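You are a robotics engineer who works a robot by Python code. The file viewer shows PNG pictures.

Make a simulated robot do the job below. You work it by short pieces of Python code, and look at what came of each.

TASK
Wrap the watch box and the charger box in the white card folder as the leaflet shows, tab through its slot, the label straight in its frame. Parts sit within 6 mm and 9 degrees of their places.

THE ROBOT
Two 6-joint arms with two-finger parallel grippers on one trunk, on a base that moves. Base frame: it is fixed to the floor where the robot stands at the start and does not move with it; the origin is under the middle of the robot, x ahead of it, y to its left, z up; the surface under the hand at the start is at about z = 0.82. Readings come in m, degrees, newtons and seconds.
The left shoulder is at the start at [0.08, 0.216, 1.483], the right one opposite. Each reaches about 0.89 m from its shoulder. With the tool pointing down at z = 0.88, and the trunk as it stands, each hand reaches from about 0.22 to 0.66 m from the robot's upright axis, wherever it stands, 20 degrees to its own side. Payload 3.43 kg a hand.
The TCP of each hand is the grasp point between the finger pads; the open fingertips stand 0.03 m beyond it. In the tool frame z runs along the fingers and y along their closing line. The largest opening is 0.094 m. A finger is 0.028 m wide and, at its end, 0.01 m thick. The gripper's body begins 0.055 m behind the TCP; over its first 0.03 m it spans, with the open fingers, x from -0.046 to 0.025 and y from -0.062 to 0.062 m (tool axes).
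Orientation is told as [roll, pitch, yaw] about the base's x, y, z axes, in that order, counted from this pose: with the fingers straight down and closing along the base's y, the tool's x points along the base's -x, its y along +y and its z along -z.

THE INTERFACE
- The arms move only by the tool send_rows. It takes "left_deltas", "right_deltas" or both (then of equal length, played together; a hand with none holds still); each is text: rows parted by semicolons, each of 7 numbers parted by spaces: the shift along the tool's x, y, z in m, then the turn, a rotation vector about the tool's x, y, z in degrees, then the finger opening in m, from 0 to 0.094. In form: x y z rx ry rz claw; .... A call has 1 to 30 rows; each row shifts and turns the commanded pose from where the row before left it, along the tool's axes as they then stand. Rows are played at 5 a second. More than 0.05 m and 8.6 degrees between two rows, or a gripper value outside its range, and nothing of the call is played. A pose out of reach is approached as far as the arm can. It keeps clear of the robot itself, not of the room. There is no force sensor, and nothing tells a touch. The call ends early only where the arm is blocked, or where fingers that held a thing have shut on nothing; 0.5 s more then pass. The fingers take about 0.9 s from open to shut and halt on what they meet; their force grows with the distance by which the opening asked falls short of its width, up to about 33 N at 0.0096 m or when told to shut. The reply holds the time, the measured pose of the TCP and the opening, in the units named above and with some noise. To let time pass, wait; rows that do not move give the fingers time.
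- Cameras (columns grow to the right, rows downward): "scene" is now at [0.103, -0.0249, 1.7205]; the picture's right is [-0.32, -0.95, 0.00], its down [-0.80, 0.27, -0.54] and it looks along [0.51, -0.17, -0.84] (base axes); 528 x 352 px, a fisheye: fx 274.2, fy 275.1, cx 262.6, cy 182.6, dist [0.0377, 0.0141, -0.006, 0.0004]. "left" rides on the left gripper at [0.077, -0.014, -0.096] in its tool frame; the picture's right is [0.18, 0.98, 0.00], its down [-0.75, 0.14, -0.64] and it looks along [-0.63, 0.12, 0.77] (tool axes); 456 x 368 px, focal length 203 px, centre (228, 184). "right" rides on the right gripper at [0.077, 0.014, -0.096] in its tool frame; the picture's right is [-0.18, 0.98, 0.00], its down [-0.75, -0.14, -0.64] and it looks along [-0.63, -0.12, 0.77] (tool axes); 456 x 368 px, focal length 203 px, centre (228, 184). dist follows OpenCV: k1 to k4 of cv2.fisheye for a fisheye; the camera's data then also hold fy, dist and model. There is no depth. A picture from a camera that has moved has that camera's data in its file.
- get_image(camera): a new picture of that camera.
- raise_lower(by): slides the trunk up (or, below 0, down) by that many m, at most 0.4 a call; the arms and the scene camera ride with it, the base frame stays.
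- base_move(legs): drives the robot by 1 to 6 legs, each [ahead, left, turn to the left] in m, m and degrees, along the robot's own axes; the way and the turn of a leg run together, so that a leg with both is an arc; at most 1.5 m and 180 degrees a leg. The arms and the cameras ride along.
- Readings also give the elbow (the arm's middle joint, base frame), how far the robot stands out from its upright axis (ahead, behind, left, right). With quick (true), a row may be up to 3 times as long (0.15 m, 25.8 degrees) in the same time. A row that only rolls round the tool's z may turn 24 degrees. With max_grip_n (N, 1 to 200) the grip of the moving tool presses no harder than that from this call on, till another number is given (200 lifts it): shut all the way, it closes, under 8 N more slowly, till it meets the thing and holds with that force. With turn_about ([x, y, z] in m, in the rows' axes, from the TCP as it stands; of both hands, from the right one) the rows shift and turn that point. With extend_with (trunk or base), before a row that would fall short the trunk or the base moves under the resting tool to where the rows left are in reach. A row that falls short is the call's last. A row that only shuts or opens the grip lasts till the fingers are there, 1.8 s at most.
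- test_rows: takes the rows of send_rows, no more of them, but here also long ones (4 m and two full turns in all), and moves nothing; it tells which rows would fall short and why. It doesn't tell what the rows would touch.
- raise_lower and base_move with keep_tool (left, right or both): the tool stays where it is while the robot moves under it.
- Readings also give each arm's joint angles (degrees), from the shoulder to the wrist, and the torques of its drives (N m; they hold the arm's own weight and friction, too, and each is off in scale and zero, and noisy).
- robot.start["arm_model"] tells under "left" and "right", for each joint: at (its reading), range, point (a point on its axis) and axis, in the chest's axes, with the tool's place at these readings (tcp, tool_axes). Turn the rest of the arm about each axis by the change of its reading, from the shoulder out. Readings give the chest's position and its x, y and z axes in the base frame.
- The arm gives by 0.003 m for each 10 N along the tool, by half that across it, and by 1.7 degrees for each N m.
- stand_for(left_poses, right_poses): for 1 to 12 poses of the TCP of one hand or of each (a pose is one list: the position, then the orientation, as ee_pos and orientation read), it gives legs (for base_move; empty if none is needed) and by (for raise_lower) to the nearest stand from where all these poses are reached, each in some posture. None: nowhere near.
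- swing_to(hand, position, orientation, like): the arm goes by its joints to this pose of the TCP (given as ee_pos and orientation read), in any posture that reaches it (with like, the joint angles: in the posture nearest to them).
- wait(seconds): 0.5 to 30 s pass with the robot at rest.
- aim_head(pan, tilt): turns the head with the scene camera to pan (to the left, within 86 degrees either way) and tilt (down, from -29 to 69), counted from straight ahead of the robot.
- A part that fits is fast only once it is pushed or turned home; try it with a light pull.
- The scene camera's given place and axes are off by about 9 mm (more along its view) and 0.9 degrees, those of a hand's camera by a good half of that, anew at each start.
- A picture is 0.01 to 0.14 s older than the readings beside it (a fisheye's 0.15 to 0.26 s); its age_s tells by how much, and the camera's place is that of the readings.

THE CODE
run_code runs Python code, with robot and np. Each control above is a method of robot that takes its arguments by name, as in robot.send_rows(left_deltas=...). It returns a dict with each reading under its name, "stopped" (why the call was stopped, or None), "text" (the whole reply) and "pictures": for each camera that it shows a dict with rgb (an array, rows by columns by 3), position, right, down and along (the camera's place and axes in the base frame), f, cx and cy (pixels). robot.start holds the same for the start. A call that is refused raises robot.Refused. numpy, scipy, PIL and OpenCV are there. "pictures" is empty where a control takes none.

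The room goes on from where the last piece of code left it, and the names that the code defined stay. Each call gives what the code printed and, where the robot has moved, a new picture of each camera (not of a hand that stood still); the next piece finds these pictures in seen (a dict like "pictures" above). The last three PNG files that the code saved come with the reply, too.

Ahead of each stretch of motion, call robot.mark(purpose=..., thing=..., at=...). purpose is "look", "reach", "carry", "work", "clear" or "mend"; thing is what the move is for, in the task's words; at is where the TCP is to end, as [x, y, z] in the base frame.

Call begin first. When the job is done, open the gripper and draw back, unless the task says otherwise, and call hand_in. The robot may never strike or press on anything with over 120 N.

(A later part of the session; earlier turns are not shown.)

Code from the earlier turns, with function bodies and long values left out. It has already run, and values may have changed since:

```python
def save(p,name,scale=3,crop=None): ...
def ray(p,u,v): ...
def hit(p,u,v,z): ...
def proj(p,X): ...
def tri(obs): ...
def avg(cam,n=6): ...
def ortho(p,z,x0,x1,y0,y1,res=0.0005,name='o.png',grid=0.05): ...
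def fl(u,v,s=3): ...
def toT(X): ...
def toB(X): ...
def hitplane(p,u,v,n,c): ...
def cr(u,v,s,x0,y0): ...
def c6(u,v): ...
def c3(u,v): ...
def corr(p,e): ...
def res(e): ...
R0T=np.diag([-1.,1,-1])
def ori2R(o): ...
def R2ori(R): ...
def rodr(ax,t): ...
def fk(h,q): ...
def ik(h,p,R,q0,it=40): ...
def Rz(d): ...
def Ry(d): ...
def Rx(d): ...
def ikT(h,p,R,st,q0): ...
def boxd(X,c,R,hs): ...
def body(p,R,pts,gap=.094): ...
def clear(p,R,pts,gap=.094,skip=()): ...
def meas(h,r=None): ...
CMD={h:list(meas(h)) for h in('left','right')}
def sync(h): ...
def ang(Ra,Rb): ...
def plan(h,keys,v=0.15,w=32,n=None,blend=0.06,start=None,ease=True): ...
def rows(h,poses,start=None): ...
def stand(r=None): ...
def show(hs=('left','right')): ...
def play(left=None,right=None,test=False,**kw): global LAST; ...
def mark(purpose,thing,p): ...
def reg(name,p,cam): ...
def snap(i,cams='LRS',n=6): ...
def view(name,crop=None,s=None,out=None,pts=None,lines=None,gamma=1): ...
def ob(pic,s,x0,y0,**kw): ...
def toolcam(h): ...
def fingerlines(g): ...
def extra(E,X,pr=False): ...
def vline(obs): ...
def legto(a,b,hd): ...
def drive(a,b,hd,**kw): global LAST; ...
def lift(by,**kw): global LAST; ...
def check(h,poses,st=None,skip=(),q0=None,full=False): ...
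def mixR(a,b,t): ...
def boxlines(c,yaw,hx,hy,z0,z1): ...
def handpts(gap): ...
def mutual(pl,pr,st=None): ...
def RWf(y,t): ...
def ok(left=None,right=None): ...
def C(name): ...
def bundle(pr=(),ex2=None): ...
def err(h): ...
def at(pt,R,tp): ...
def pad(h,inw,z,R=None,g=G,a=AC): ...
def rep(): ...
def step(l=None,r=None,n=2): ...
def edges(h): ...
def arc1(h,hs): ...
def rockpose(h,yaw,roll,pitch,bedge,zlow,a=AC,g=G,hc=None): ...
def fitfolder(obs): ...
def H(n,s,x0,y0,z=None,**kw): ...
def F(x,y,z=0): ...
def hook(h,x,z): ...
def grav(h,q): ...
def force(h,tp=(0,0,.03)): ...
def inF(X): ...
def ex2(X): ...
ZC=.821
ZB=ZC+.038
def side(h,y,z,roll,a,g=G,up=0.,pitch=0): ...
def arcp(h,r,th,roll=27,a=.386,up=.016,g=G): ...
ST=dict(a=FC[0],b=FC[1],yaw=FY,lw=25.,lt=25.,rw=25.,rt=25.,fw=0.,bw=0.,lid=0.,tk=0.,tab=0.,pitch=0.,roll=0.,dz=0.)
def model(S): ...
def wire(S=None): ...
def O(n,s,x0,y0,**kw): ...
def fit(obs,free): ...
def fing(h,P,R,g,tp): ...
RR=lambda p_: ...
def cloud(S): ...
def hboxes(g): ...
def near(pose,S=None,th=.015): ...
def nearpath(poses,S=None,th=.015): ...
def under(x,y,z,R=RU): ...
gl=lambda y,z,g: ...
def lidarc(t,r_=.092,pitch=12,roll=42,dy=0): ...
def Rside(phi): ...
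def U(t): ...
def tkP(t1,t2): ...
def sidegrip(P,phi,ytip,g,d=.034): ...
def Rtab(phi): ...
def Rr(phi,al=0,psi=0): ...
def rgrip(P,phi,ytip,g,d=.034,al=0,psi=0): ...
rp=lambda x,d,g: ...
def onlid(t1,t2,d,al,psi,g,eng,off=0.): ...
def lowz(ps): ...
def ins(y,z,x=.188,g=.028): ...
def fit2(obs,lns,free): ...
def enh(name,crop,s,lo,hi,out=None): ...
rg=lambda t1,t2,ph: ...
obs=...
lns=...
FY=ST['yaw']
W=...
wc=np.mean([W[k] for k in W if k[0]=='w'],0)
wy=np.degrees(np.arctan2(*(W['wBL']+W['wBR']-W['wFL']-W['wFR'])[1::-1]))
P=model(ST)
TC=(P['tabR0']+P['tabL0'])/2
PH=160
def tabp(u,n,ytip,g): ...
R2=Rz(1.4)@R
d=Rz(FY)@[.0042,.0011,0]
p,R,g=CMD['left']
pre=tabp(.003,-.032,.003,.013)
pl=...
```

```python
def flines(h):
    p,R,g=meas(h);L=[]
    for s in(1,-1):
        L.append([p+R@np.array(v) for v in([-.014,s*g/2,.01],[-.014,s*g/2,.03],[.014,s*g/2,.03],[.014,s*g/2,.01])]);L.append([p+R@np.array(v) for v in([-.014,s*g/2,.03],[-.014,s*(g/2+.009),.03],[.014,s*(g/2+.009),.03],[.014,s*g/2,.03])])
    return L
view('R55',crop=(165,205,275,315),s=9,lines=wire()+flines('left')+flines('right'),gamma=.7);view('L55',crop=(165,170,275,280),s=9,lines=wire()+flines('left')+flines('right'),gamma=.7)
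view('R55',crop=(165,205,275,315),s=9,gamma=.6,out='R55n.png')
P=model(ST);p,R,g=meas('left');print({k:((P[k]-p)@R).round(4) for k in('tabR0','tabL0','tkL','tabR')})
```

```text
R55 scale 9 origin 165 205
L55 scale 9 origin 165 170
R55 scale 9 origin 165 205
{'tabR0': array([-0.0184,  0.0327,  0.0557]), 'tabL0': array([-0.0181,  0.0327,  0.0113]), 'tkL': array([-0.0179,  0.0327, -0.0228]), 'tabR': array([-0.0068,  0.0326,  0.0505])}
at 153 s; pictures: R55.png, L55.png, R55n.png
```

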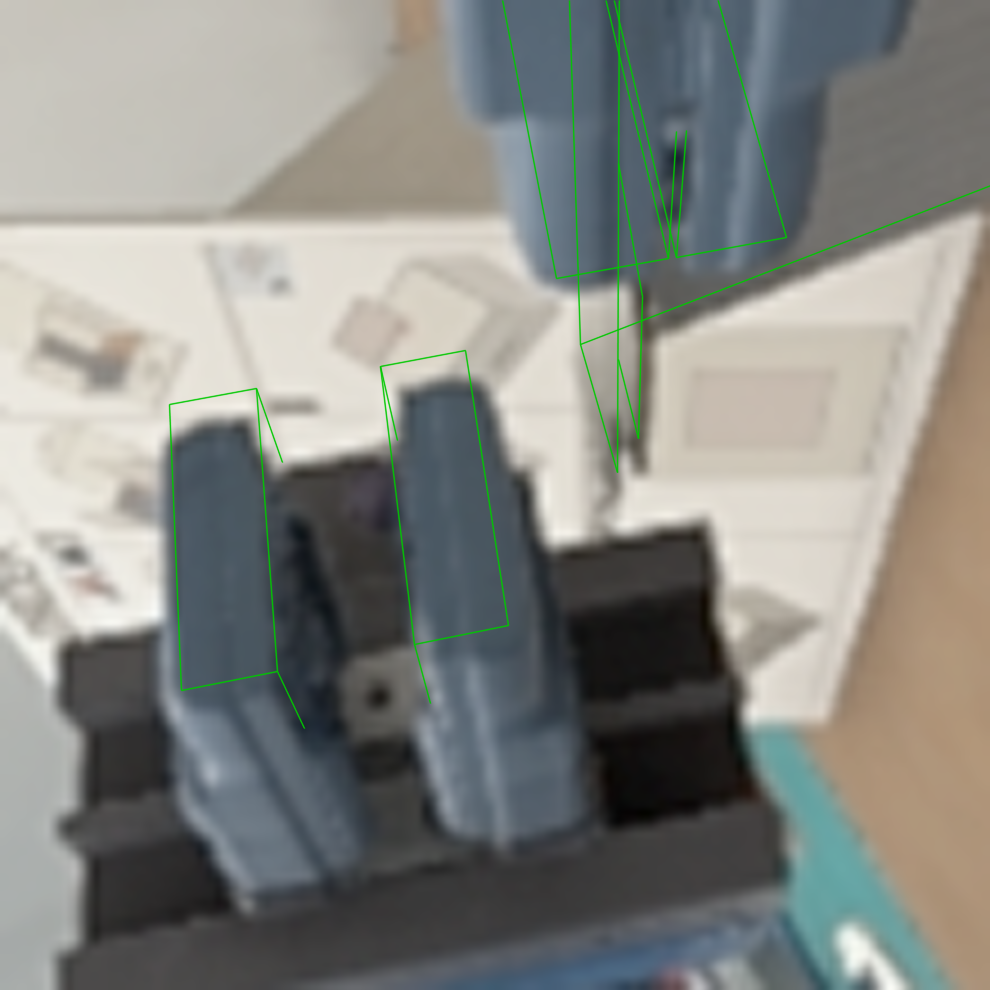

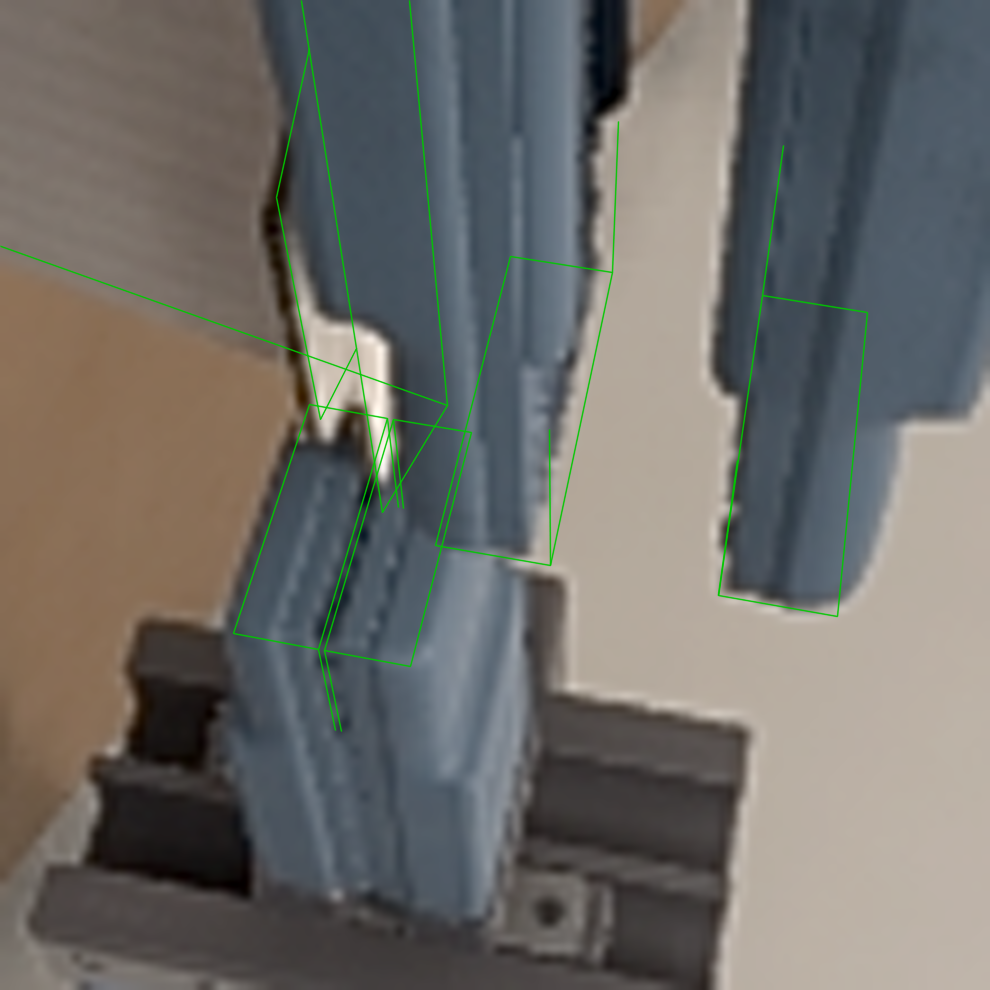

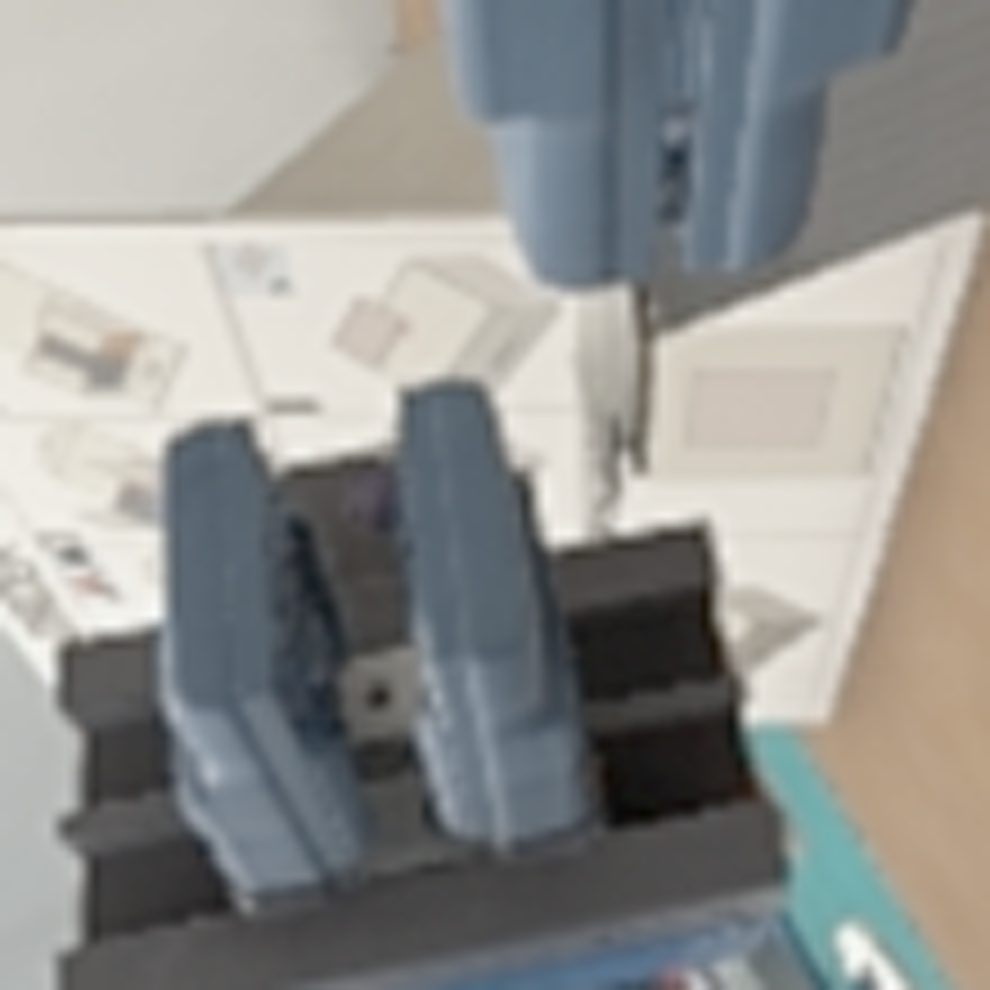

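```python
pl=plan('left',[tabp(.003,-.003,.003,.013),tabp(.001,0,.003,.013),tabp(-.014,.0007,.003,.013)],v=.025,blend=.02)
check('left',pl);mutual(pl,[tuple(CMD['right'])]);nearpath(pl,{**ST,'tab':170},.02)
mark('work','tab of the white card folder',pl[-1][0]);play(pl);rep();snap(56);ST['tab']=145
view('R56',crop=(165,205,275,315),s=9,gamma=.6);view('L56',crop=(165,170,275,280),s=9,gamma=.7);view('S56',crop=(160,170,300,300),s=7,gamma=.8,lines=wire())
```

```text
left end q [  4.  14.   0.  56.  89. -93.   0.] margin 22.2 ikerr 0.0001 dq 2 {'leaflet': 0.074, 'table': 0.076, 'gusset': 0.07}
between arms 0.048 at 9 of 12
near 12 {'tip+/tk': (3, 3), 'fin+/tk': (2, 2), 'plate/tk': (10, 11), 'tip+/tab': (3, 3), 'fin+/tab': (2, 2), 'car+/tk': (9, 11), 'blk/lid': (20, 2), 'blk/tk': (20, 2), 'tip-/tk': (6, 8), 'fin-/tk': (6, 8), 'tip-/tab': (6, 8), 'fin-/tab': (6, 8), 'body/lt': (7, 7), 'car-/tk': (8, 11), 'plate/lid': (10, 11), 'car+/lid': (9, 11), 'car-/lid': (9, 11), 'fin+/lid': (14, 11), 'fin-/lid': (14, 11), 'plate/lt': (20, 10), 'tip+/lid': (15, 11), 'tip-/lid': (15, 11)}
left T [ 0.5559 -0.445   0.9588] [-90.2  19.9   1.1] gap 0.0135 err mm [-1.7  0.8 -0.7] deg 0.2 q [4.0, 14.1, 0.0, 56.4, 89.3, -92.8, 0.3] tau [0.98, 13.89, 0.83, 5.57, 1.53, -0.11, -0.1]
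stand [ 0.063 -0.485  0.142  1.443] t 156.1 stopped None
left pad [ 0.5542 -0.4751  0.9526] push [0.9 0.4 0.4]
right pad [ 0.552  -0.5253  0.9623] push [-3.2  1.8 -1.6]
R56 scale 9 origin 165 205
L56 scale 9 origin 165 170
S56 scale 7 origin 160 170
at 156 s; pictures: scene, left, R56.png, L56.png, S56.png
```

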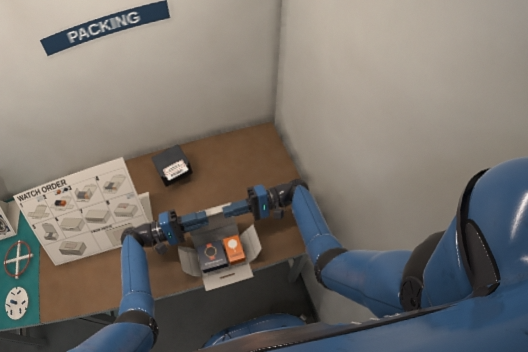

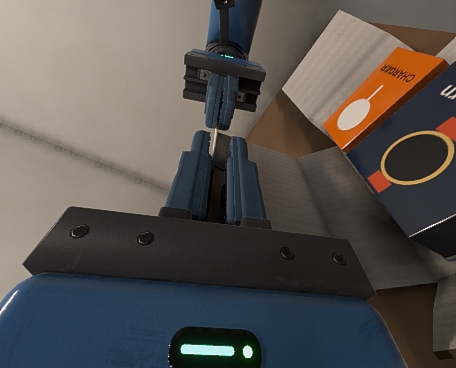

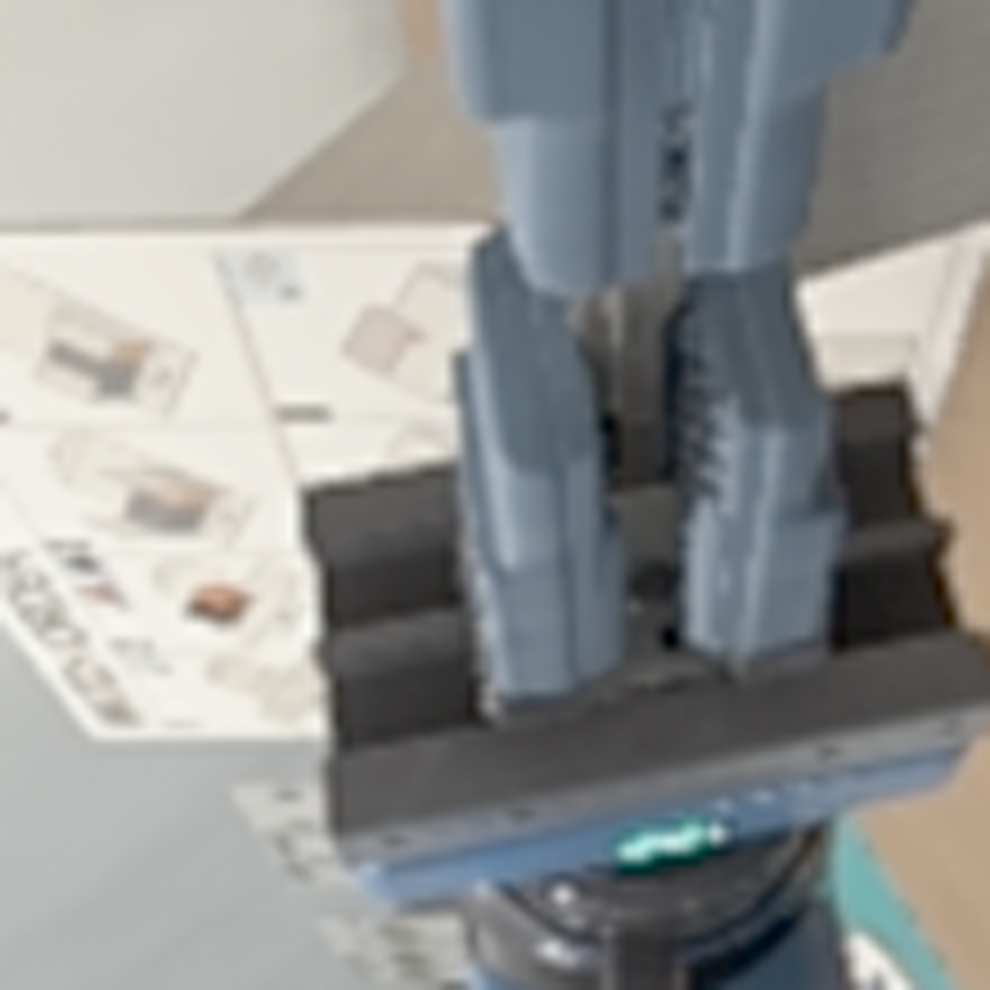

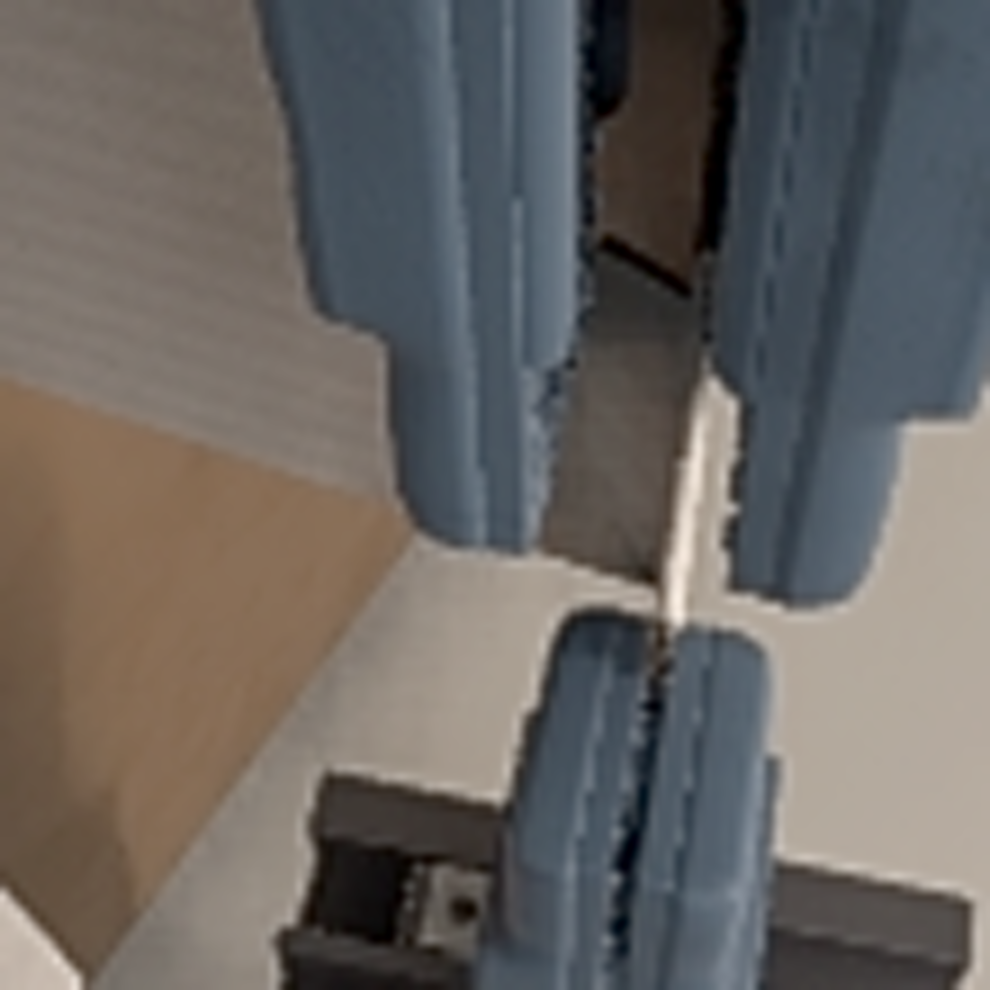

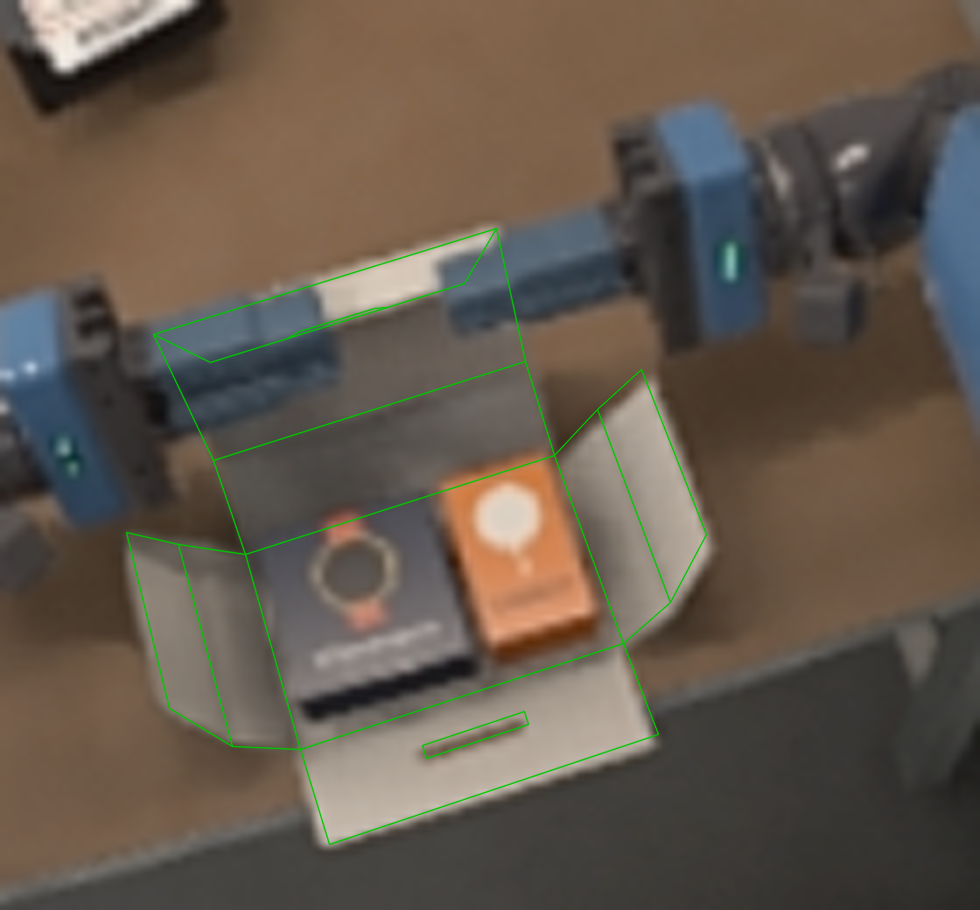

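```python
enh('L56',(215,185,255,250),15,10,110)
p,R,g=meas('left');c=C('L56')
def intool(uv,z):
    o,d=ray(c,*uv);o=(o-p)@R;d=d@R;return (o+d*(z-o[2])/d[2]).round(4)
print(intool(cr(692,294,9,165,170),.0115),intool(cr(662,587,9,165,170),.056),intool(cr(603,240,9,165,170),.016))
P=model(ST);print({k:((P[k]-p)@R).round(4) for k in('tabR0','tabL0','tkL','tabR')})
for t in(110,120,130,140,150):
    P=model({**ST,'tab':t});print(t,[((proj(c,P[k])[0]-[215,185]+.5)*15).round() for k in('tabL0','tabL','tabR','tabR0')])
view('L56',s=2,lines=wire())
```

```text
L56 scale 15 origin 215 185
[-0.0003 -0.003   0.0115] [ 0.001  -0.0029  0.056 ] [-0.0073  0.0047  0.016 ]
{'tabR0': array([-0.0014, -0.0017,  0.0561]), 'tabL0': array([-0.0013, -0.0019,  0.0117]), 'tkL': array([-0.0013, -0.002 , -0.0224]), 'tabR': array([-0.0108,  0.0049,  0.0508])}
110 [array([381., 246.]), array([159., 207.]), array([162., 570.]), array([340., 711.])]
120 [array([381., 246.]), array([184., 179.]), array([183., 544.]), array([340., 711.])]
130 [array([381., 246.]), array([214., 155.]), array([208., 522.]), array([340., 711.])]
140 [array([381., 246.]), array([249., 136.]), array([238., 504.]), array([340., 711.])]
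150 [array([381., 246.]), array([287., 123.]), array([270., 492.]), array([340., 711.])]
L56 scale 2 origin 0 0
at 156 s; pictures: L56e.png, L56.png
```

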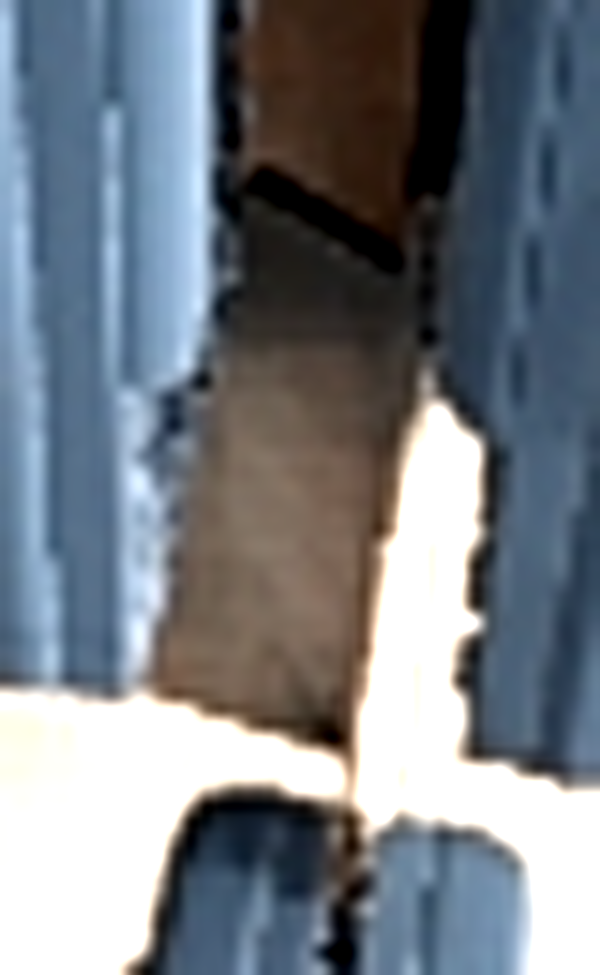

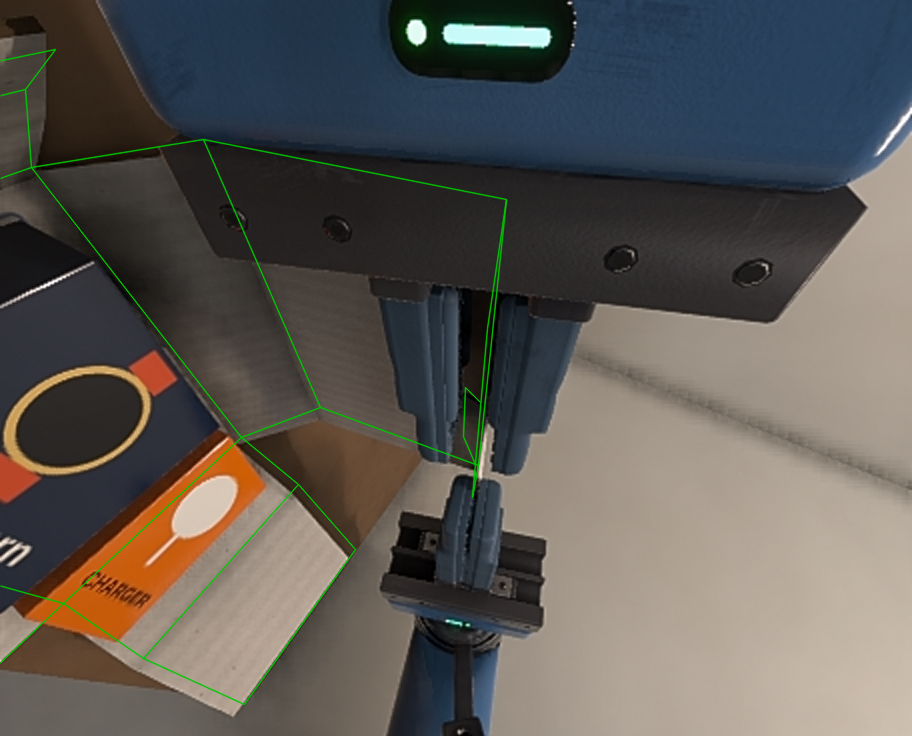

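```python
pl=[tabp(-.0155,-.0003,.003,.009),tabp(-.017,-.0008,.003,.0045),tabp(-.0185,-.0008,.003,.0045),tabp(-.0195,-.0006,.003,.0045),tabp(-.020,-.0004,.003,.0045)]
mark('work','tab of the white card folder',pl[-1][0]);play(pl,max_grip_n=12);rep();snap(57,'L');enh('L57',(205,175,265,250),11,10,130)
pl=[tabp(-.020,.002,.003,.03),tabp(-.020,.006,.003,.03)]
play([tabp(-.020,-.0004,.003,.034)],max_grip_n=200);snap(58);enh('L58',(195,175,275,250),11,10,130);view('R58',crop=(165,205,275,315),s=9,gamma=.6)
```

```text
left T [ 0.5615 -0.4452  0.9598] [-89.9  19.8   1.2] gap 0.0059 err mm [-2.1  0.5  1.3] deg 0.2 q [3.9, 15.1, 0.0, 55.2, 88.9, -92.7, 0.1] tau [1.78, 15.57, 0.48, 6.57, 1.98, 0.6, -0.11]
stand [ 0.063 -0.485  0.142  1.443] t 157.7 stopped None
left pad [ 0.5611 -0.4753  0.957 ] push [4.4 0.5 1.2]
right pad [ 0.5529 -0.5248  0.964 ] push [-5.1  0.9 -0.8]
L57 scale 11 origin 205 175
left T [ 0.5638 -0.4462  0.9597] [-90.2  19.9   1.1] gap 0.0341 err mm [ 0.1 -0.5  1.2] deg 0.2 q [3.9, 15.5, 0.0, 54.3, 89.2, -92.7, -0.3] tau [0.84, 13.08, 0.49, 6.01, 1.19, -0.33, 0.0]
stand [ 0.063 -0.485  0.147  1.443] t 158.3 stopped None
L58 scale 11 origin 195 175
R58 scale 9 origin 165 205
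at 159 s; pictures: scene, left, L57e.png, L58e.png, R58.png
```

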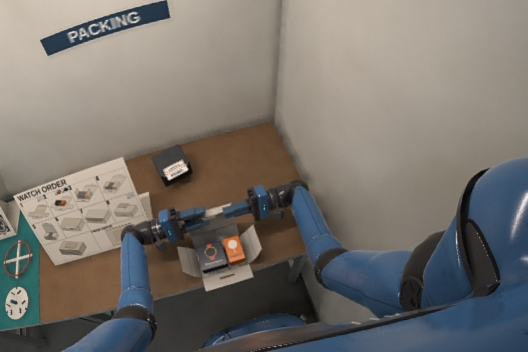

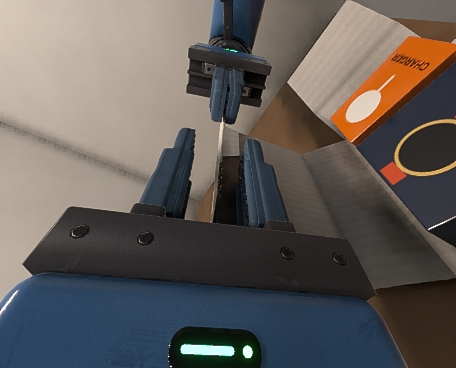

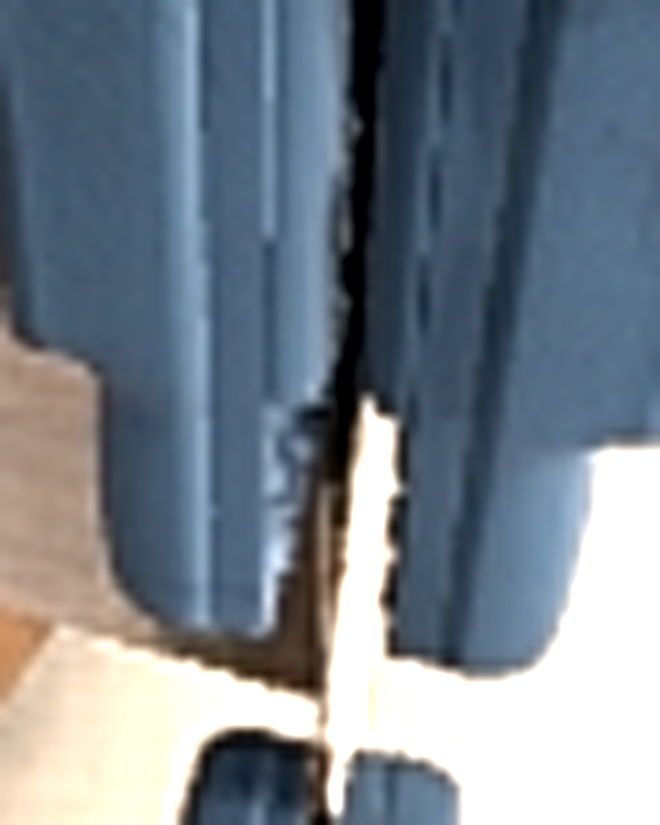

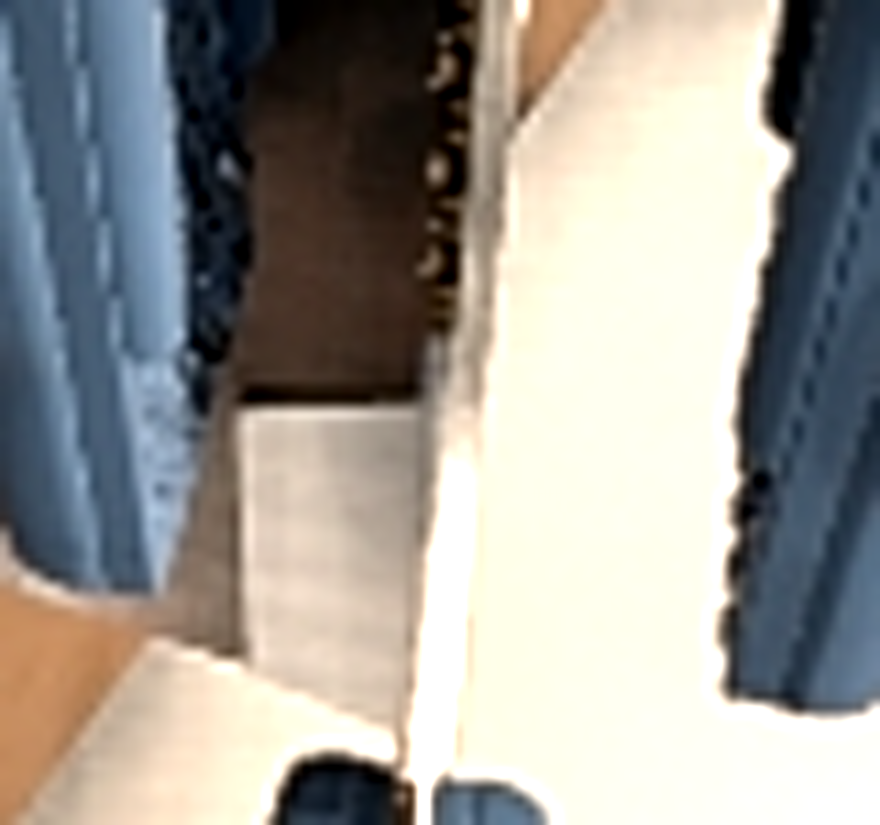

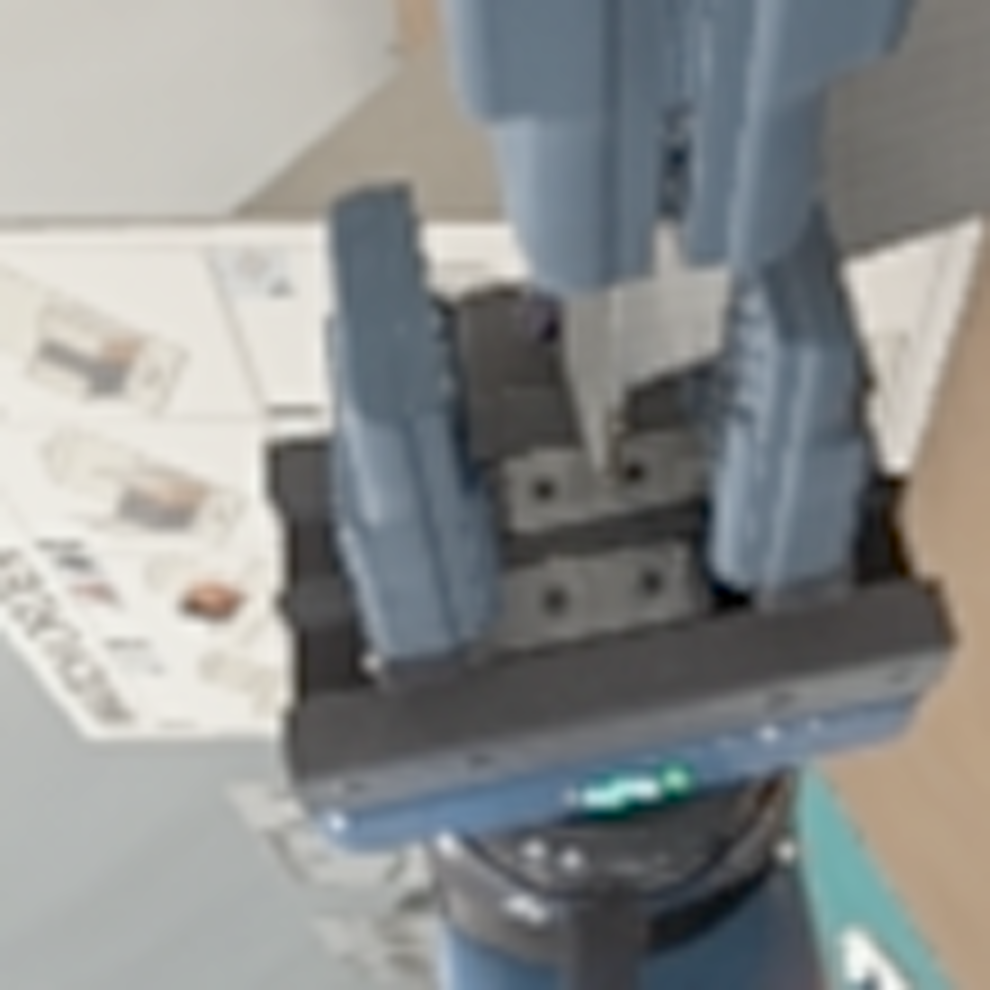

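```python
c=C('L58');cR=C('R58')
for t in(70,80,90,100,110):
    P=model({**ST,'tab':t});print(t,((proj(c,P['tabL'])[0]-proj(c,P['tabL0'])[0])*11).round(),((proj(cR,P['tabL'])[0]-proj(cR,P['tabL0'])[0])*9).round())
view('L58',crop=(0,0,260,368),s=3,gamma=.7);view('R58',crop=(250,100,456,368),s=4,gamma=.7);view('S58',crop=(170,185,270,300),s=8,gamma=.8)
```

```text
70 [-192.   75.] [102.  -5.]
80 [-193.   46.] [102. -21.]
90 [-189.   18.] [ 99. -38.]
100 [-179.   -8.] [ 94. -54.]
110 [-164.  -33.] [ 86. -69.]
L58 scale 3 origin 0 0
R58 scale 4 origin 250 100
S58 scale 8 origin 170 185
at 159 s; pictures: L58.png, R58.png, S58.png
```

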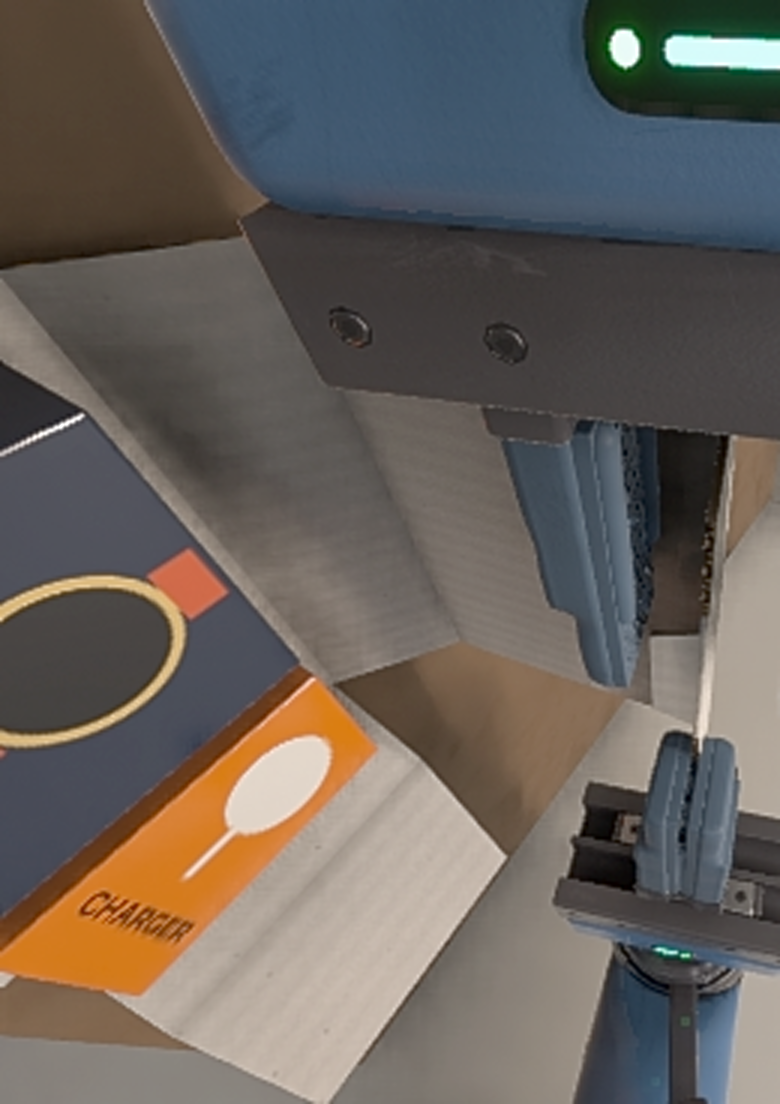

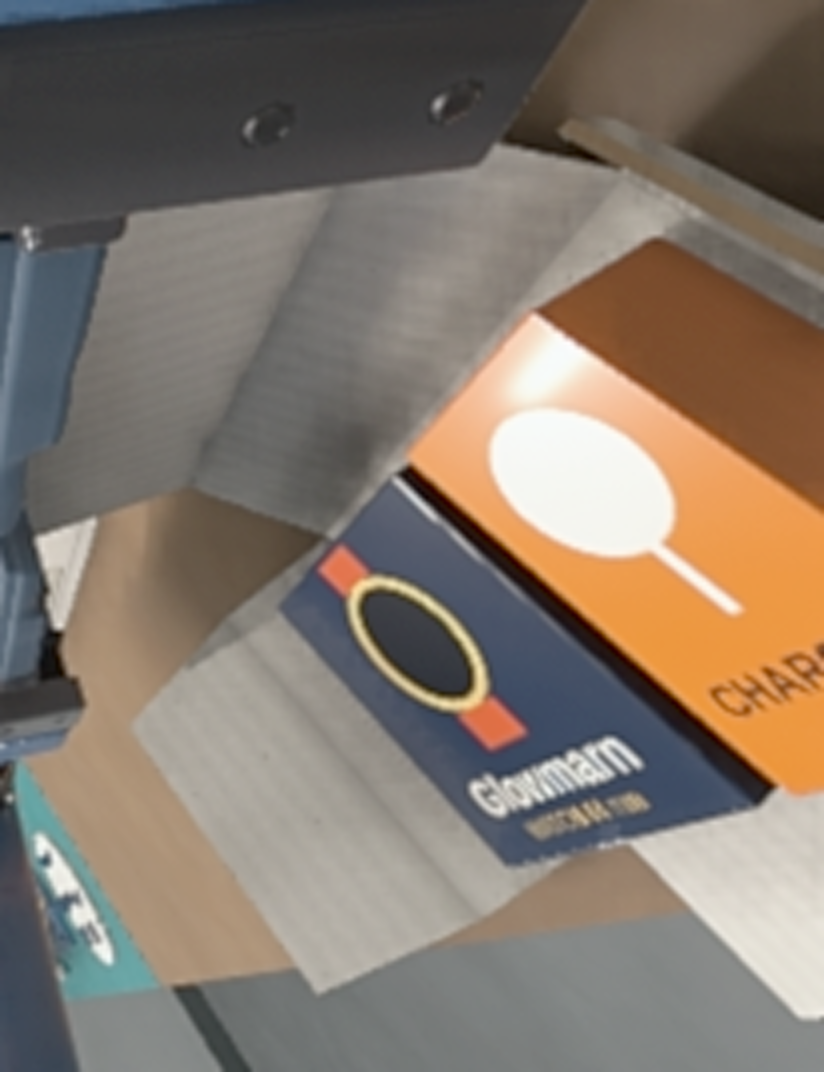

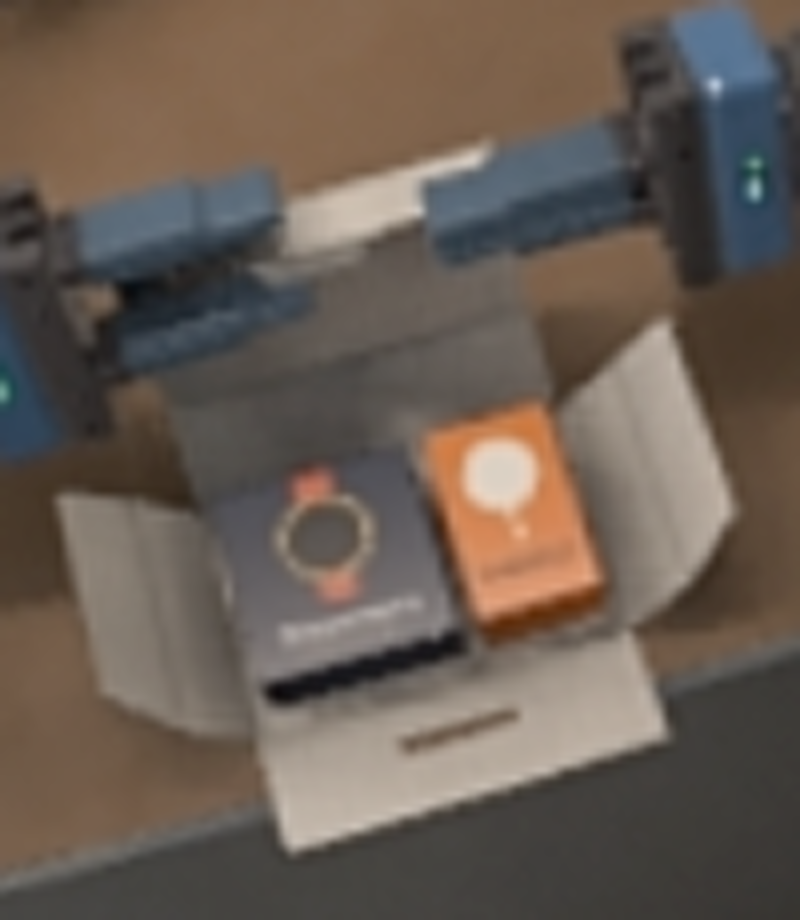

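```python
ST['tab']=94
obs=O('L58',3,0,0,bBR=(333,685),bwR=(462,641),rwB=(425,762),rtB=(507,856),bBL=(0,270),rwF=(176,1040))+O('R58',4,250,100,bwL=(190,487),ltB=(132,725),ltF=(318,994),lwF=(480,918),bBR=(622,170),fL=(805,1020))+O('S58',8,170,185,fL=(288,857),fR=(672,737),ltB=(56,492),rtB=(666,315),rtF=(738,512))
fit2(obs,[],'a b yaw bw lw lt rw rt');FC=np.array([ST['a'],ST['b']]);FY=ST['yaw']
for k,X in H('R58',4,250,100,z=ZB,wBL=(278,607),wFL=(508,867),wBR=(393,478),wFR=(760,802),cBL=(408,462),cBR=(533,312),cFL=(779,795)): print(k,inF(X).round(4))
def ftip(s,tw,tt,r_=.051):
    return np.array([s*(.078+.0435*np.cos(np.radians(tw))+r_*np.cos(np.radians(tw+tt))),.0435*np.sin(np.radians(tw))+r_*np.sin(np.radians(tw+tt))])
def eL(tw,tt,roll=16,up=0.,g=0.,pitch=38,r_=.051,x=-.022):
    R=Rz(FY)@Rx(-roll)@Ry(-pitch)@R0T;y,z=ftip(1,tw,tt,r_);n=Rx(-roll)@[0,0,1.]
    return (at(F(*(np.array([x,y,z])+up*n)),R,[.013,0,.029]),R,g)
def eR(tw,tt,roll=16,up=0.,g=0.,pitch=0,r_=.051,x=.018):
    R=Rz(FY)@Rx(roll)@Ry(-pitch)@Rz(-90)@R0T;y,z=ftip(-1,tw,tt,r_);n=Rx(roll)@[0,0,1.]
    return (at(F(*(np.array([x,y,z])+up*n)),R,[0,0,.03]),R,g)
tl=eL(ST['lw'],ST['lt'],22,.014);tr=eR(ST['rw'],ST['rt'],25,.014)
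p,R,g=CMD['left']
pl=plan('left',[(p+[-.004,.03,.003],R,.034),(p+[-.04,.055,.02],mixR(R,tl[1],.2),.03),(tl[0]+[.012,0,.02],mixR(R,tl[1],.8),0.),tl],v=.09,w=34)
p,R,g=CMD['right']
pr=[(p,R,0.)]*3+[(p,R,.024)]*4
pr+=plan('right',[(p+[-.022,-.025,.012],mixR(R,tr[1],.12),.024),(tr[0]+[.008,0,.02],mixR(R,tr[1],.8),0.),tr],v=.09,w=36,start=pr[-1])
check('left',pl);check('right',pr);mutual(pl,pr);nearpath(pl[3:],None,.02);nearpath(pr[9:],None,.02);ok(pl,pr)
```

```text
{'a': 0.4751, 'b': -0.4792, 'yaw': -0.3, 'bw': 38.0, 'lw': 63.4, 'lt': 1.7, 'rw': 58.7, 'rt': 3.0}
{'L58bBR': 1.3, 'L58bwR': 0.9, 'L58rwB': 3.0, 'L58rtB': 0.2, 'L58bBL': 3.2, 'L58rwF': 3.6, 'R58bwL': 0.7, 'R58ltB': 1.2, 'R58ltF': 1.6, 'R58lwF': 3.2, 'R58bBR': 4.7, 'R58fL': 3.4, 'S58fL': 0.6, 'S58fR': 0.5, 'S58ltB': 0.4, 'S58rtB': 0.2, 'S58rtF': 0.7} []
wBL [0.0391 0.0745 0.038 ]
wFL [-0.0413  0.0757  0.038 ]
wBR [ 0.0387 -0.0066  0.038 ]
wFR [-0.0411 -0.0082  0.038 ]
cBL [ 0.0386 -0.0141  0.038 ]
cBR [ 0.0394 -0.0659  0.038 ]
cFL [-0.0408 -0.0129  0.038 ]
left end q [ -4. -29.   0. 124.  18. -55.   7.] margin 19.3 ikerr 0.0 dq 11 {'leaflet': 0.069, 'table': 0.076, 'gusset': 0.062}
right end q [   2.   -1.    0.  106.   26. -104.   96.] margin 10.6 ikerr 0.0001 dq 8 {'table': 0.078, 'rwall': 0.037}
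between arms 0.056 at 0 of 22
near 13 {'tip+/lid': (17, 0), 'fin+/lid': (17, 0), 'tip+/tk': (10, 0), 'fin+/tk': (10, 0), 'tip-/tk': (19, 1), 'tip+/lt': (13, 12), 'tip-/lt': (13, 12)}
near 13 {'tip+/tk': (13, 0), 'tip-/tk': (16, 0), 'tip+/rt': (14, 12), 'tip-/rt': (14, 12)}
every row is in reach
at 159 s; pictures: scene
```

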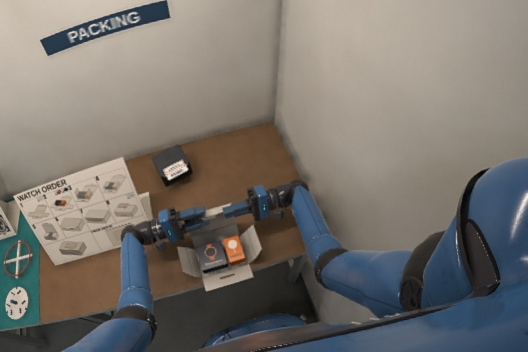

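```python
mark('reach','side flaps of the white card folder',tr[0]);play(pl,pr);snap(59)
view('L59',s=2,gamma=.8);view('R59',s=2,gamma=.8);view('S59',crop=(160,170,300,300),s=7,gamma=.8)
```

```text
left T [ 0.4459 -0.3439  0.949 ] [-27.3 -34.6  16.3] gap 0.0 err mm [-0.2 -0.4  1.2] deg 0.3 q [-4.1, -28.7, 0.0, 123.9, 18.1, -55.7, 6.7] tau [0.18, 0.66, 0.59, 6.99, 0.49, 0.8, -0.06]
right T [ 0.4904 -0.6217  0.944 ] [ -0.1  25.  -90.3] gap 0.0 err mm [-2.1  1.   1. ] deg 0.1 q [1.4, -0.9, 0.0, 106.5, 25.8, -104.5, 96.0] tau [-0.08, 9.24, -0.1, 6.34, 0.59, 0.16, -0.14]
stand [ 0.062 -0.485  0.142  1.443] t 163.5 stopped None
L59 scale 2 origin 0 0
R59 scale 2 origin 0 0
S59 scale 7 origin 160 170
at 164 s; pictures: scene, right, left, L59.png, R59.png, S59.png
```

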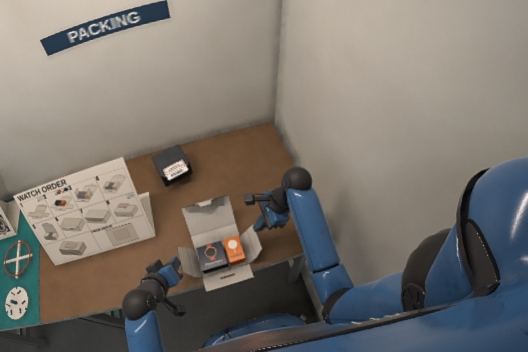

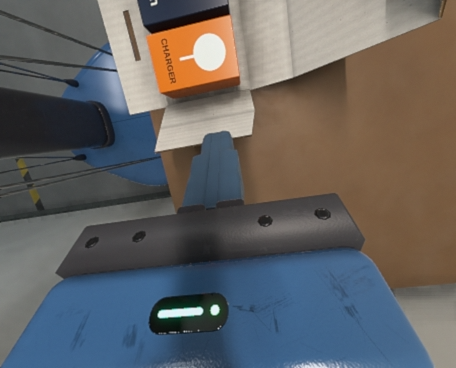

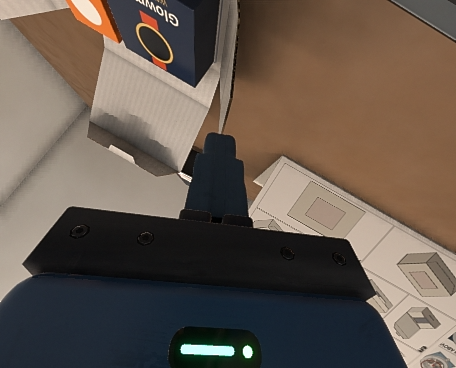

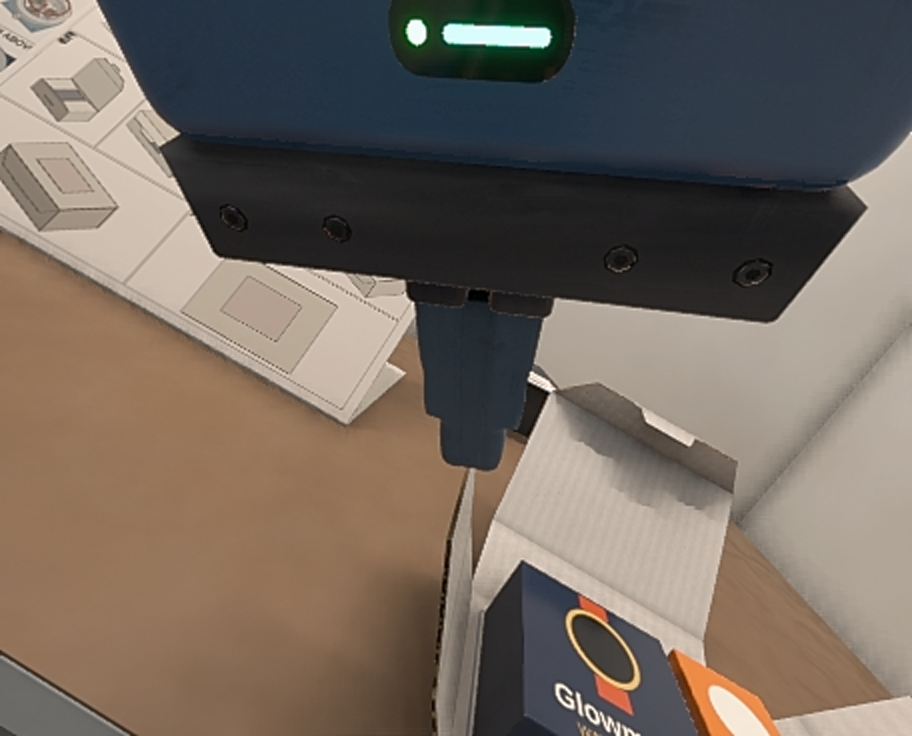

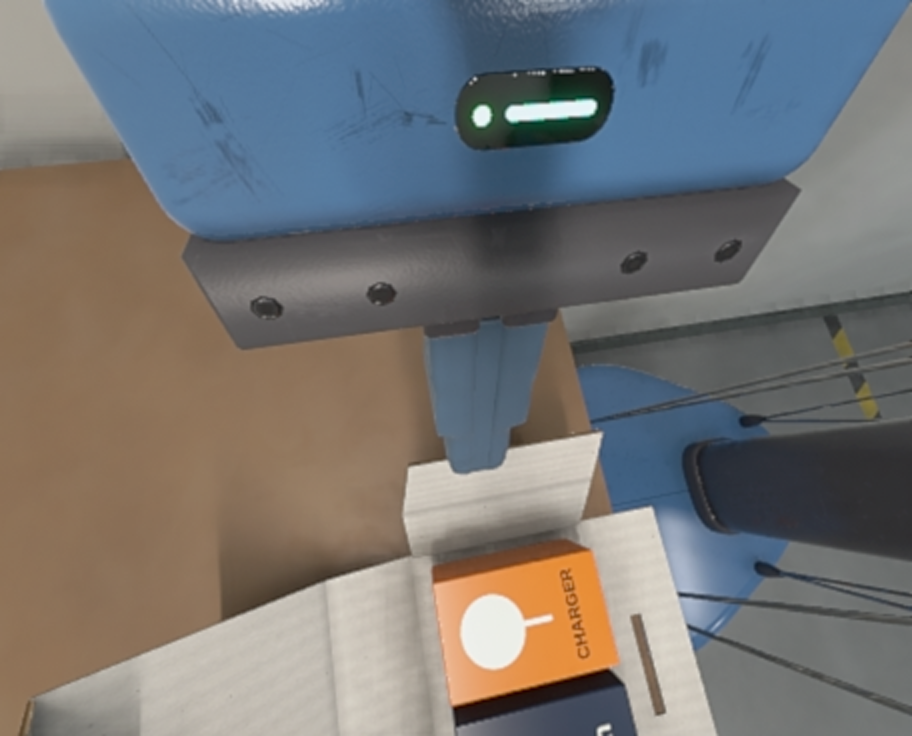

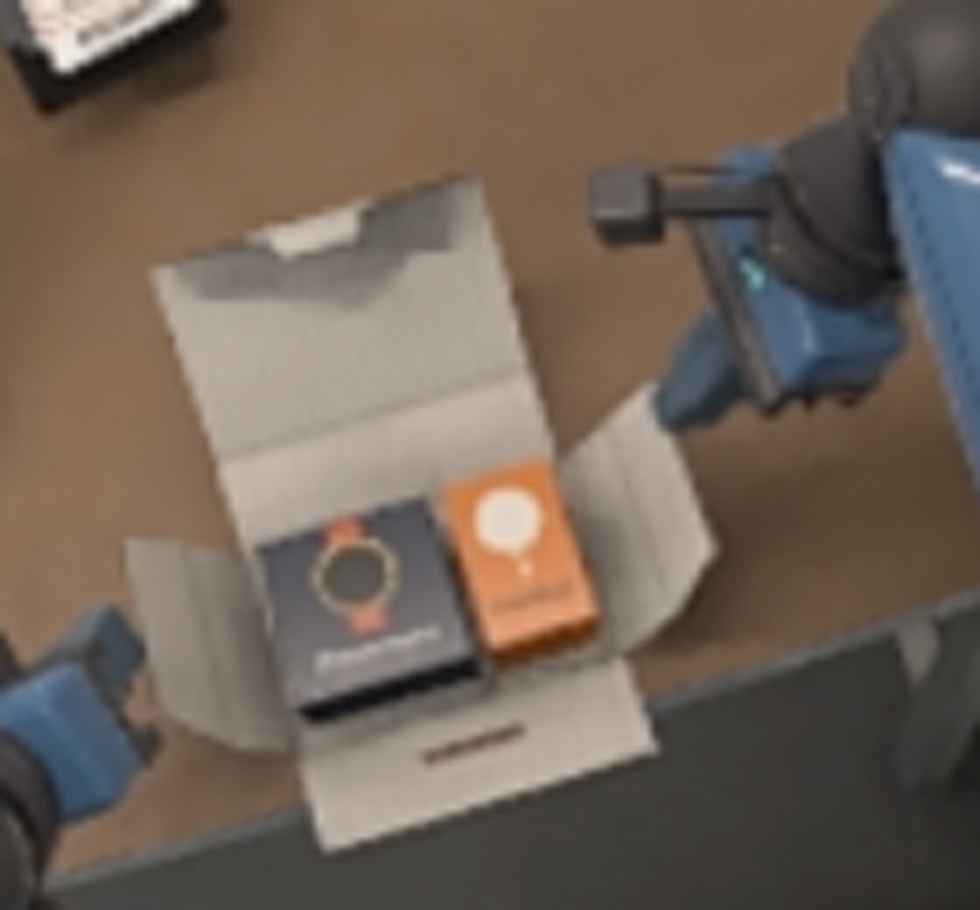

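```python
view('L59',crop=(200,180,400,368),s=5,gamma=.7);view('R59',crop=(150,200,370,368),s=5);view('R59',crop=(0,300,100,368),s=6)
```

```text
L59 scale 5 origin 200 180
R59 scale 5 origin 150 200
R59 scale 6 origin 0 300
at 164 s; pictures: L59.png, R59.png
```

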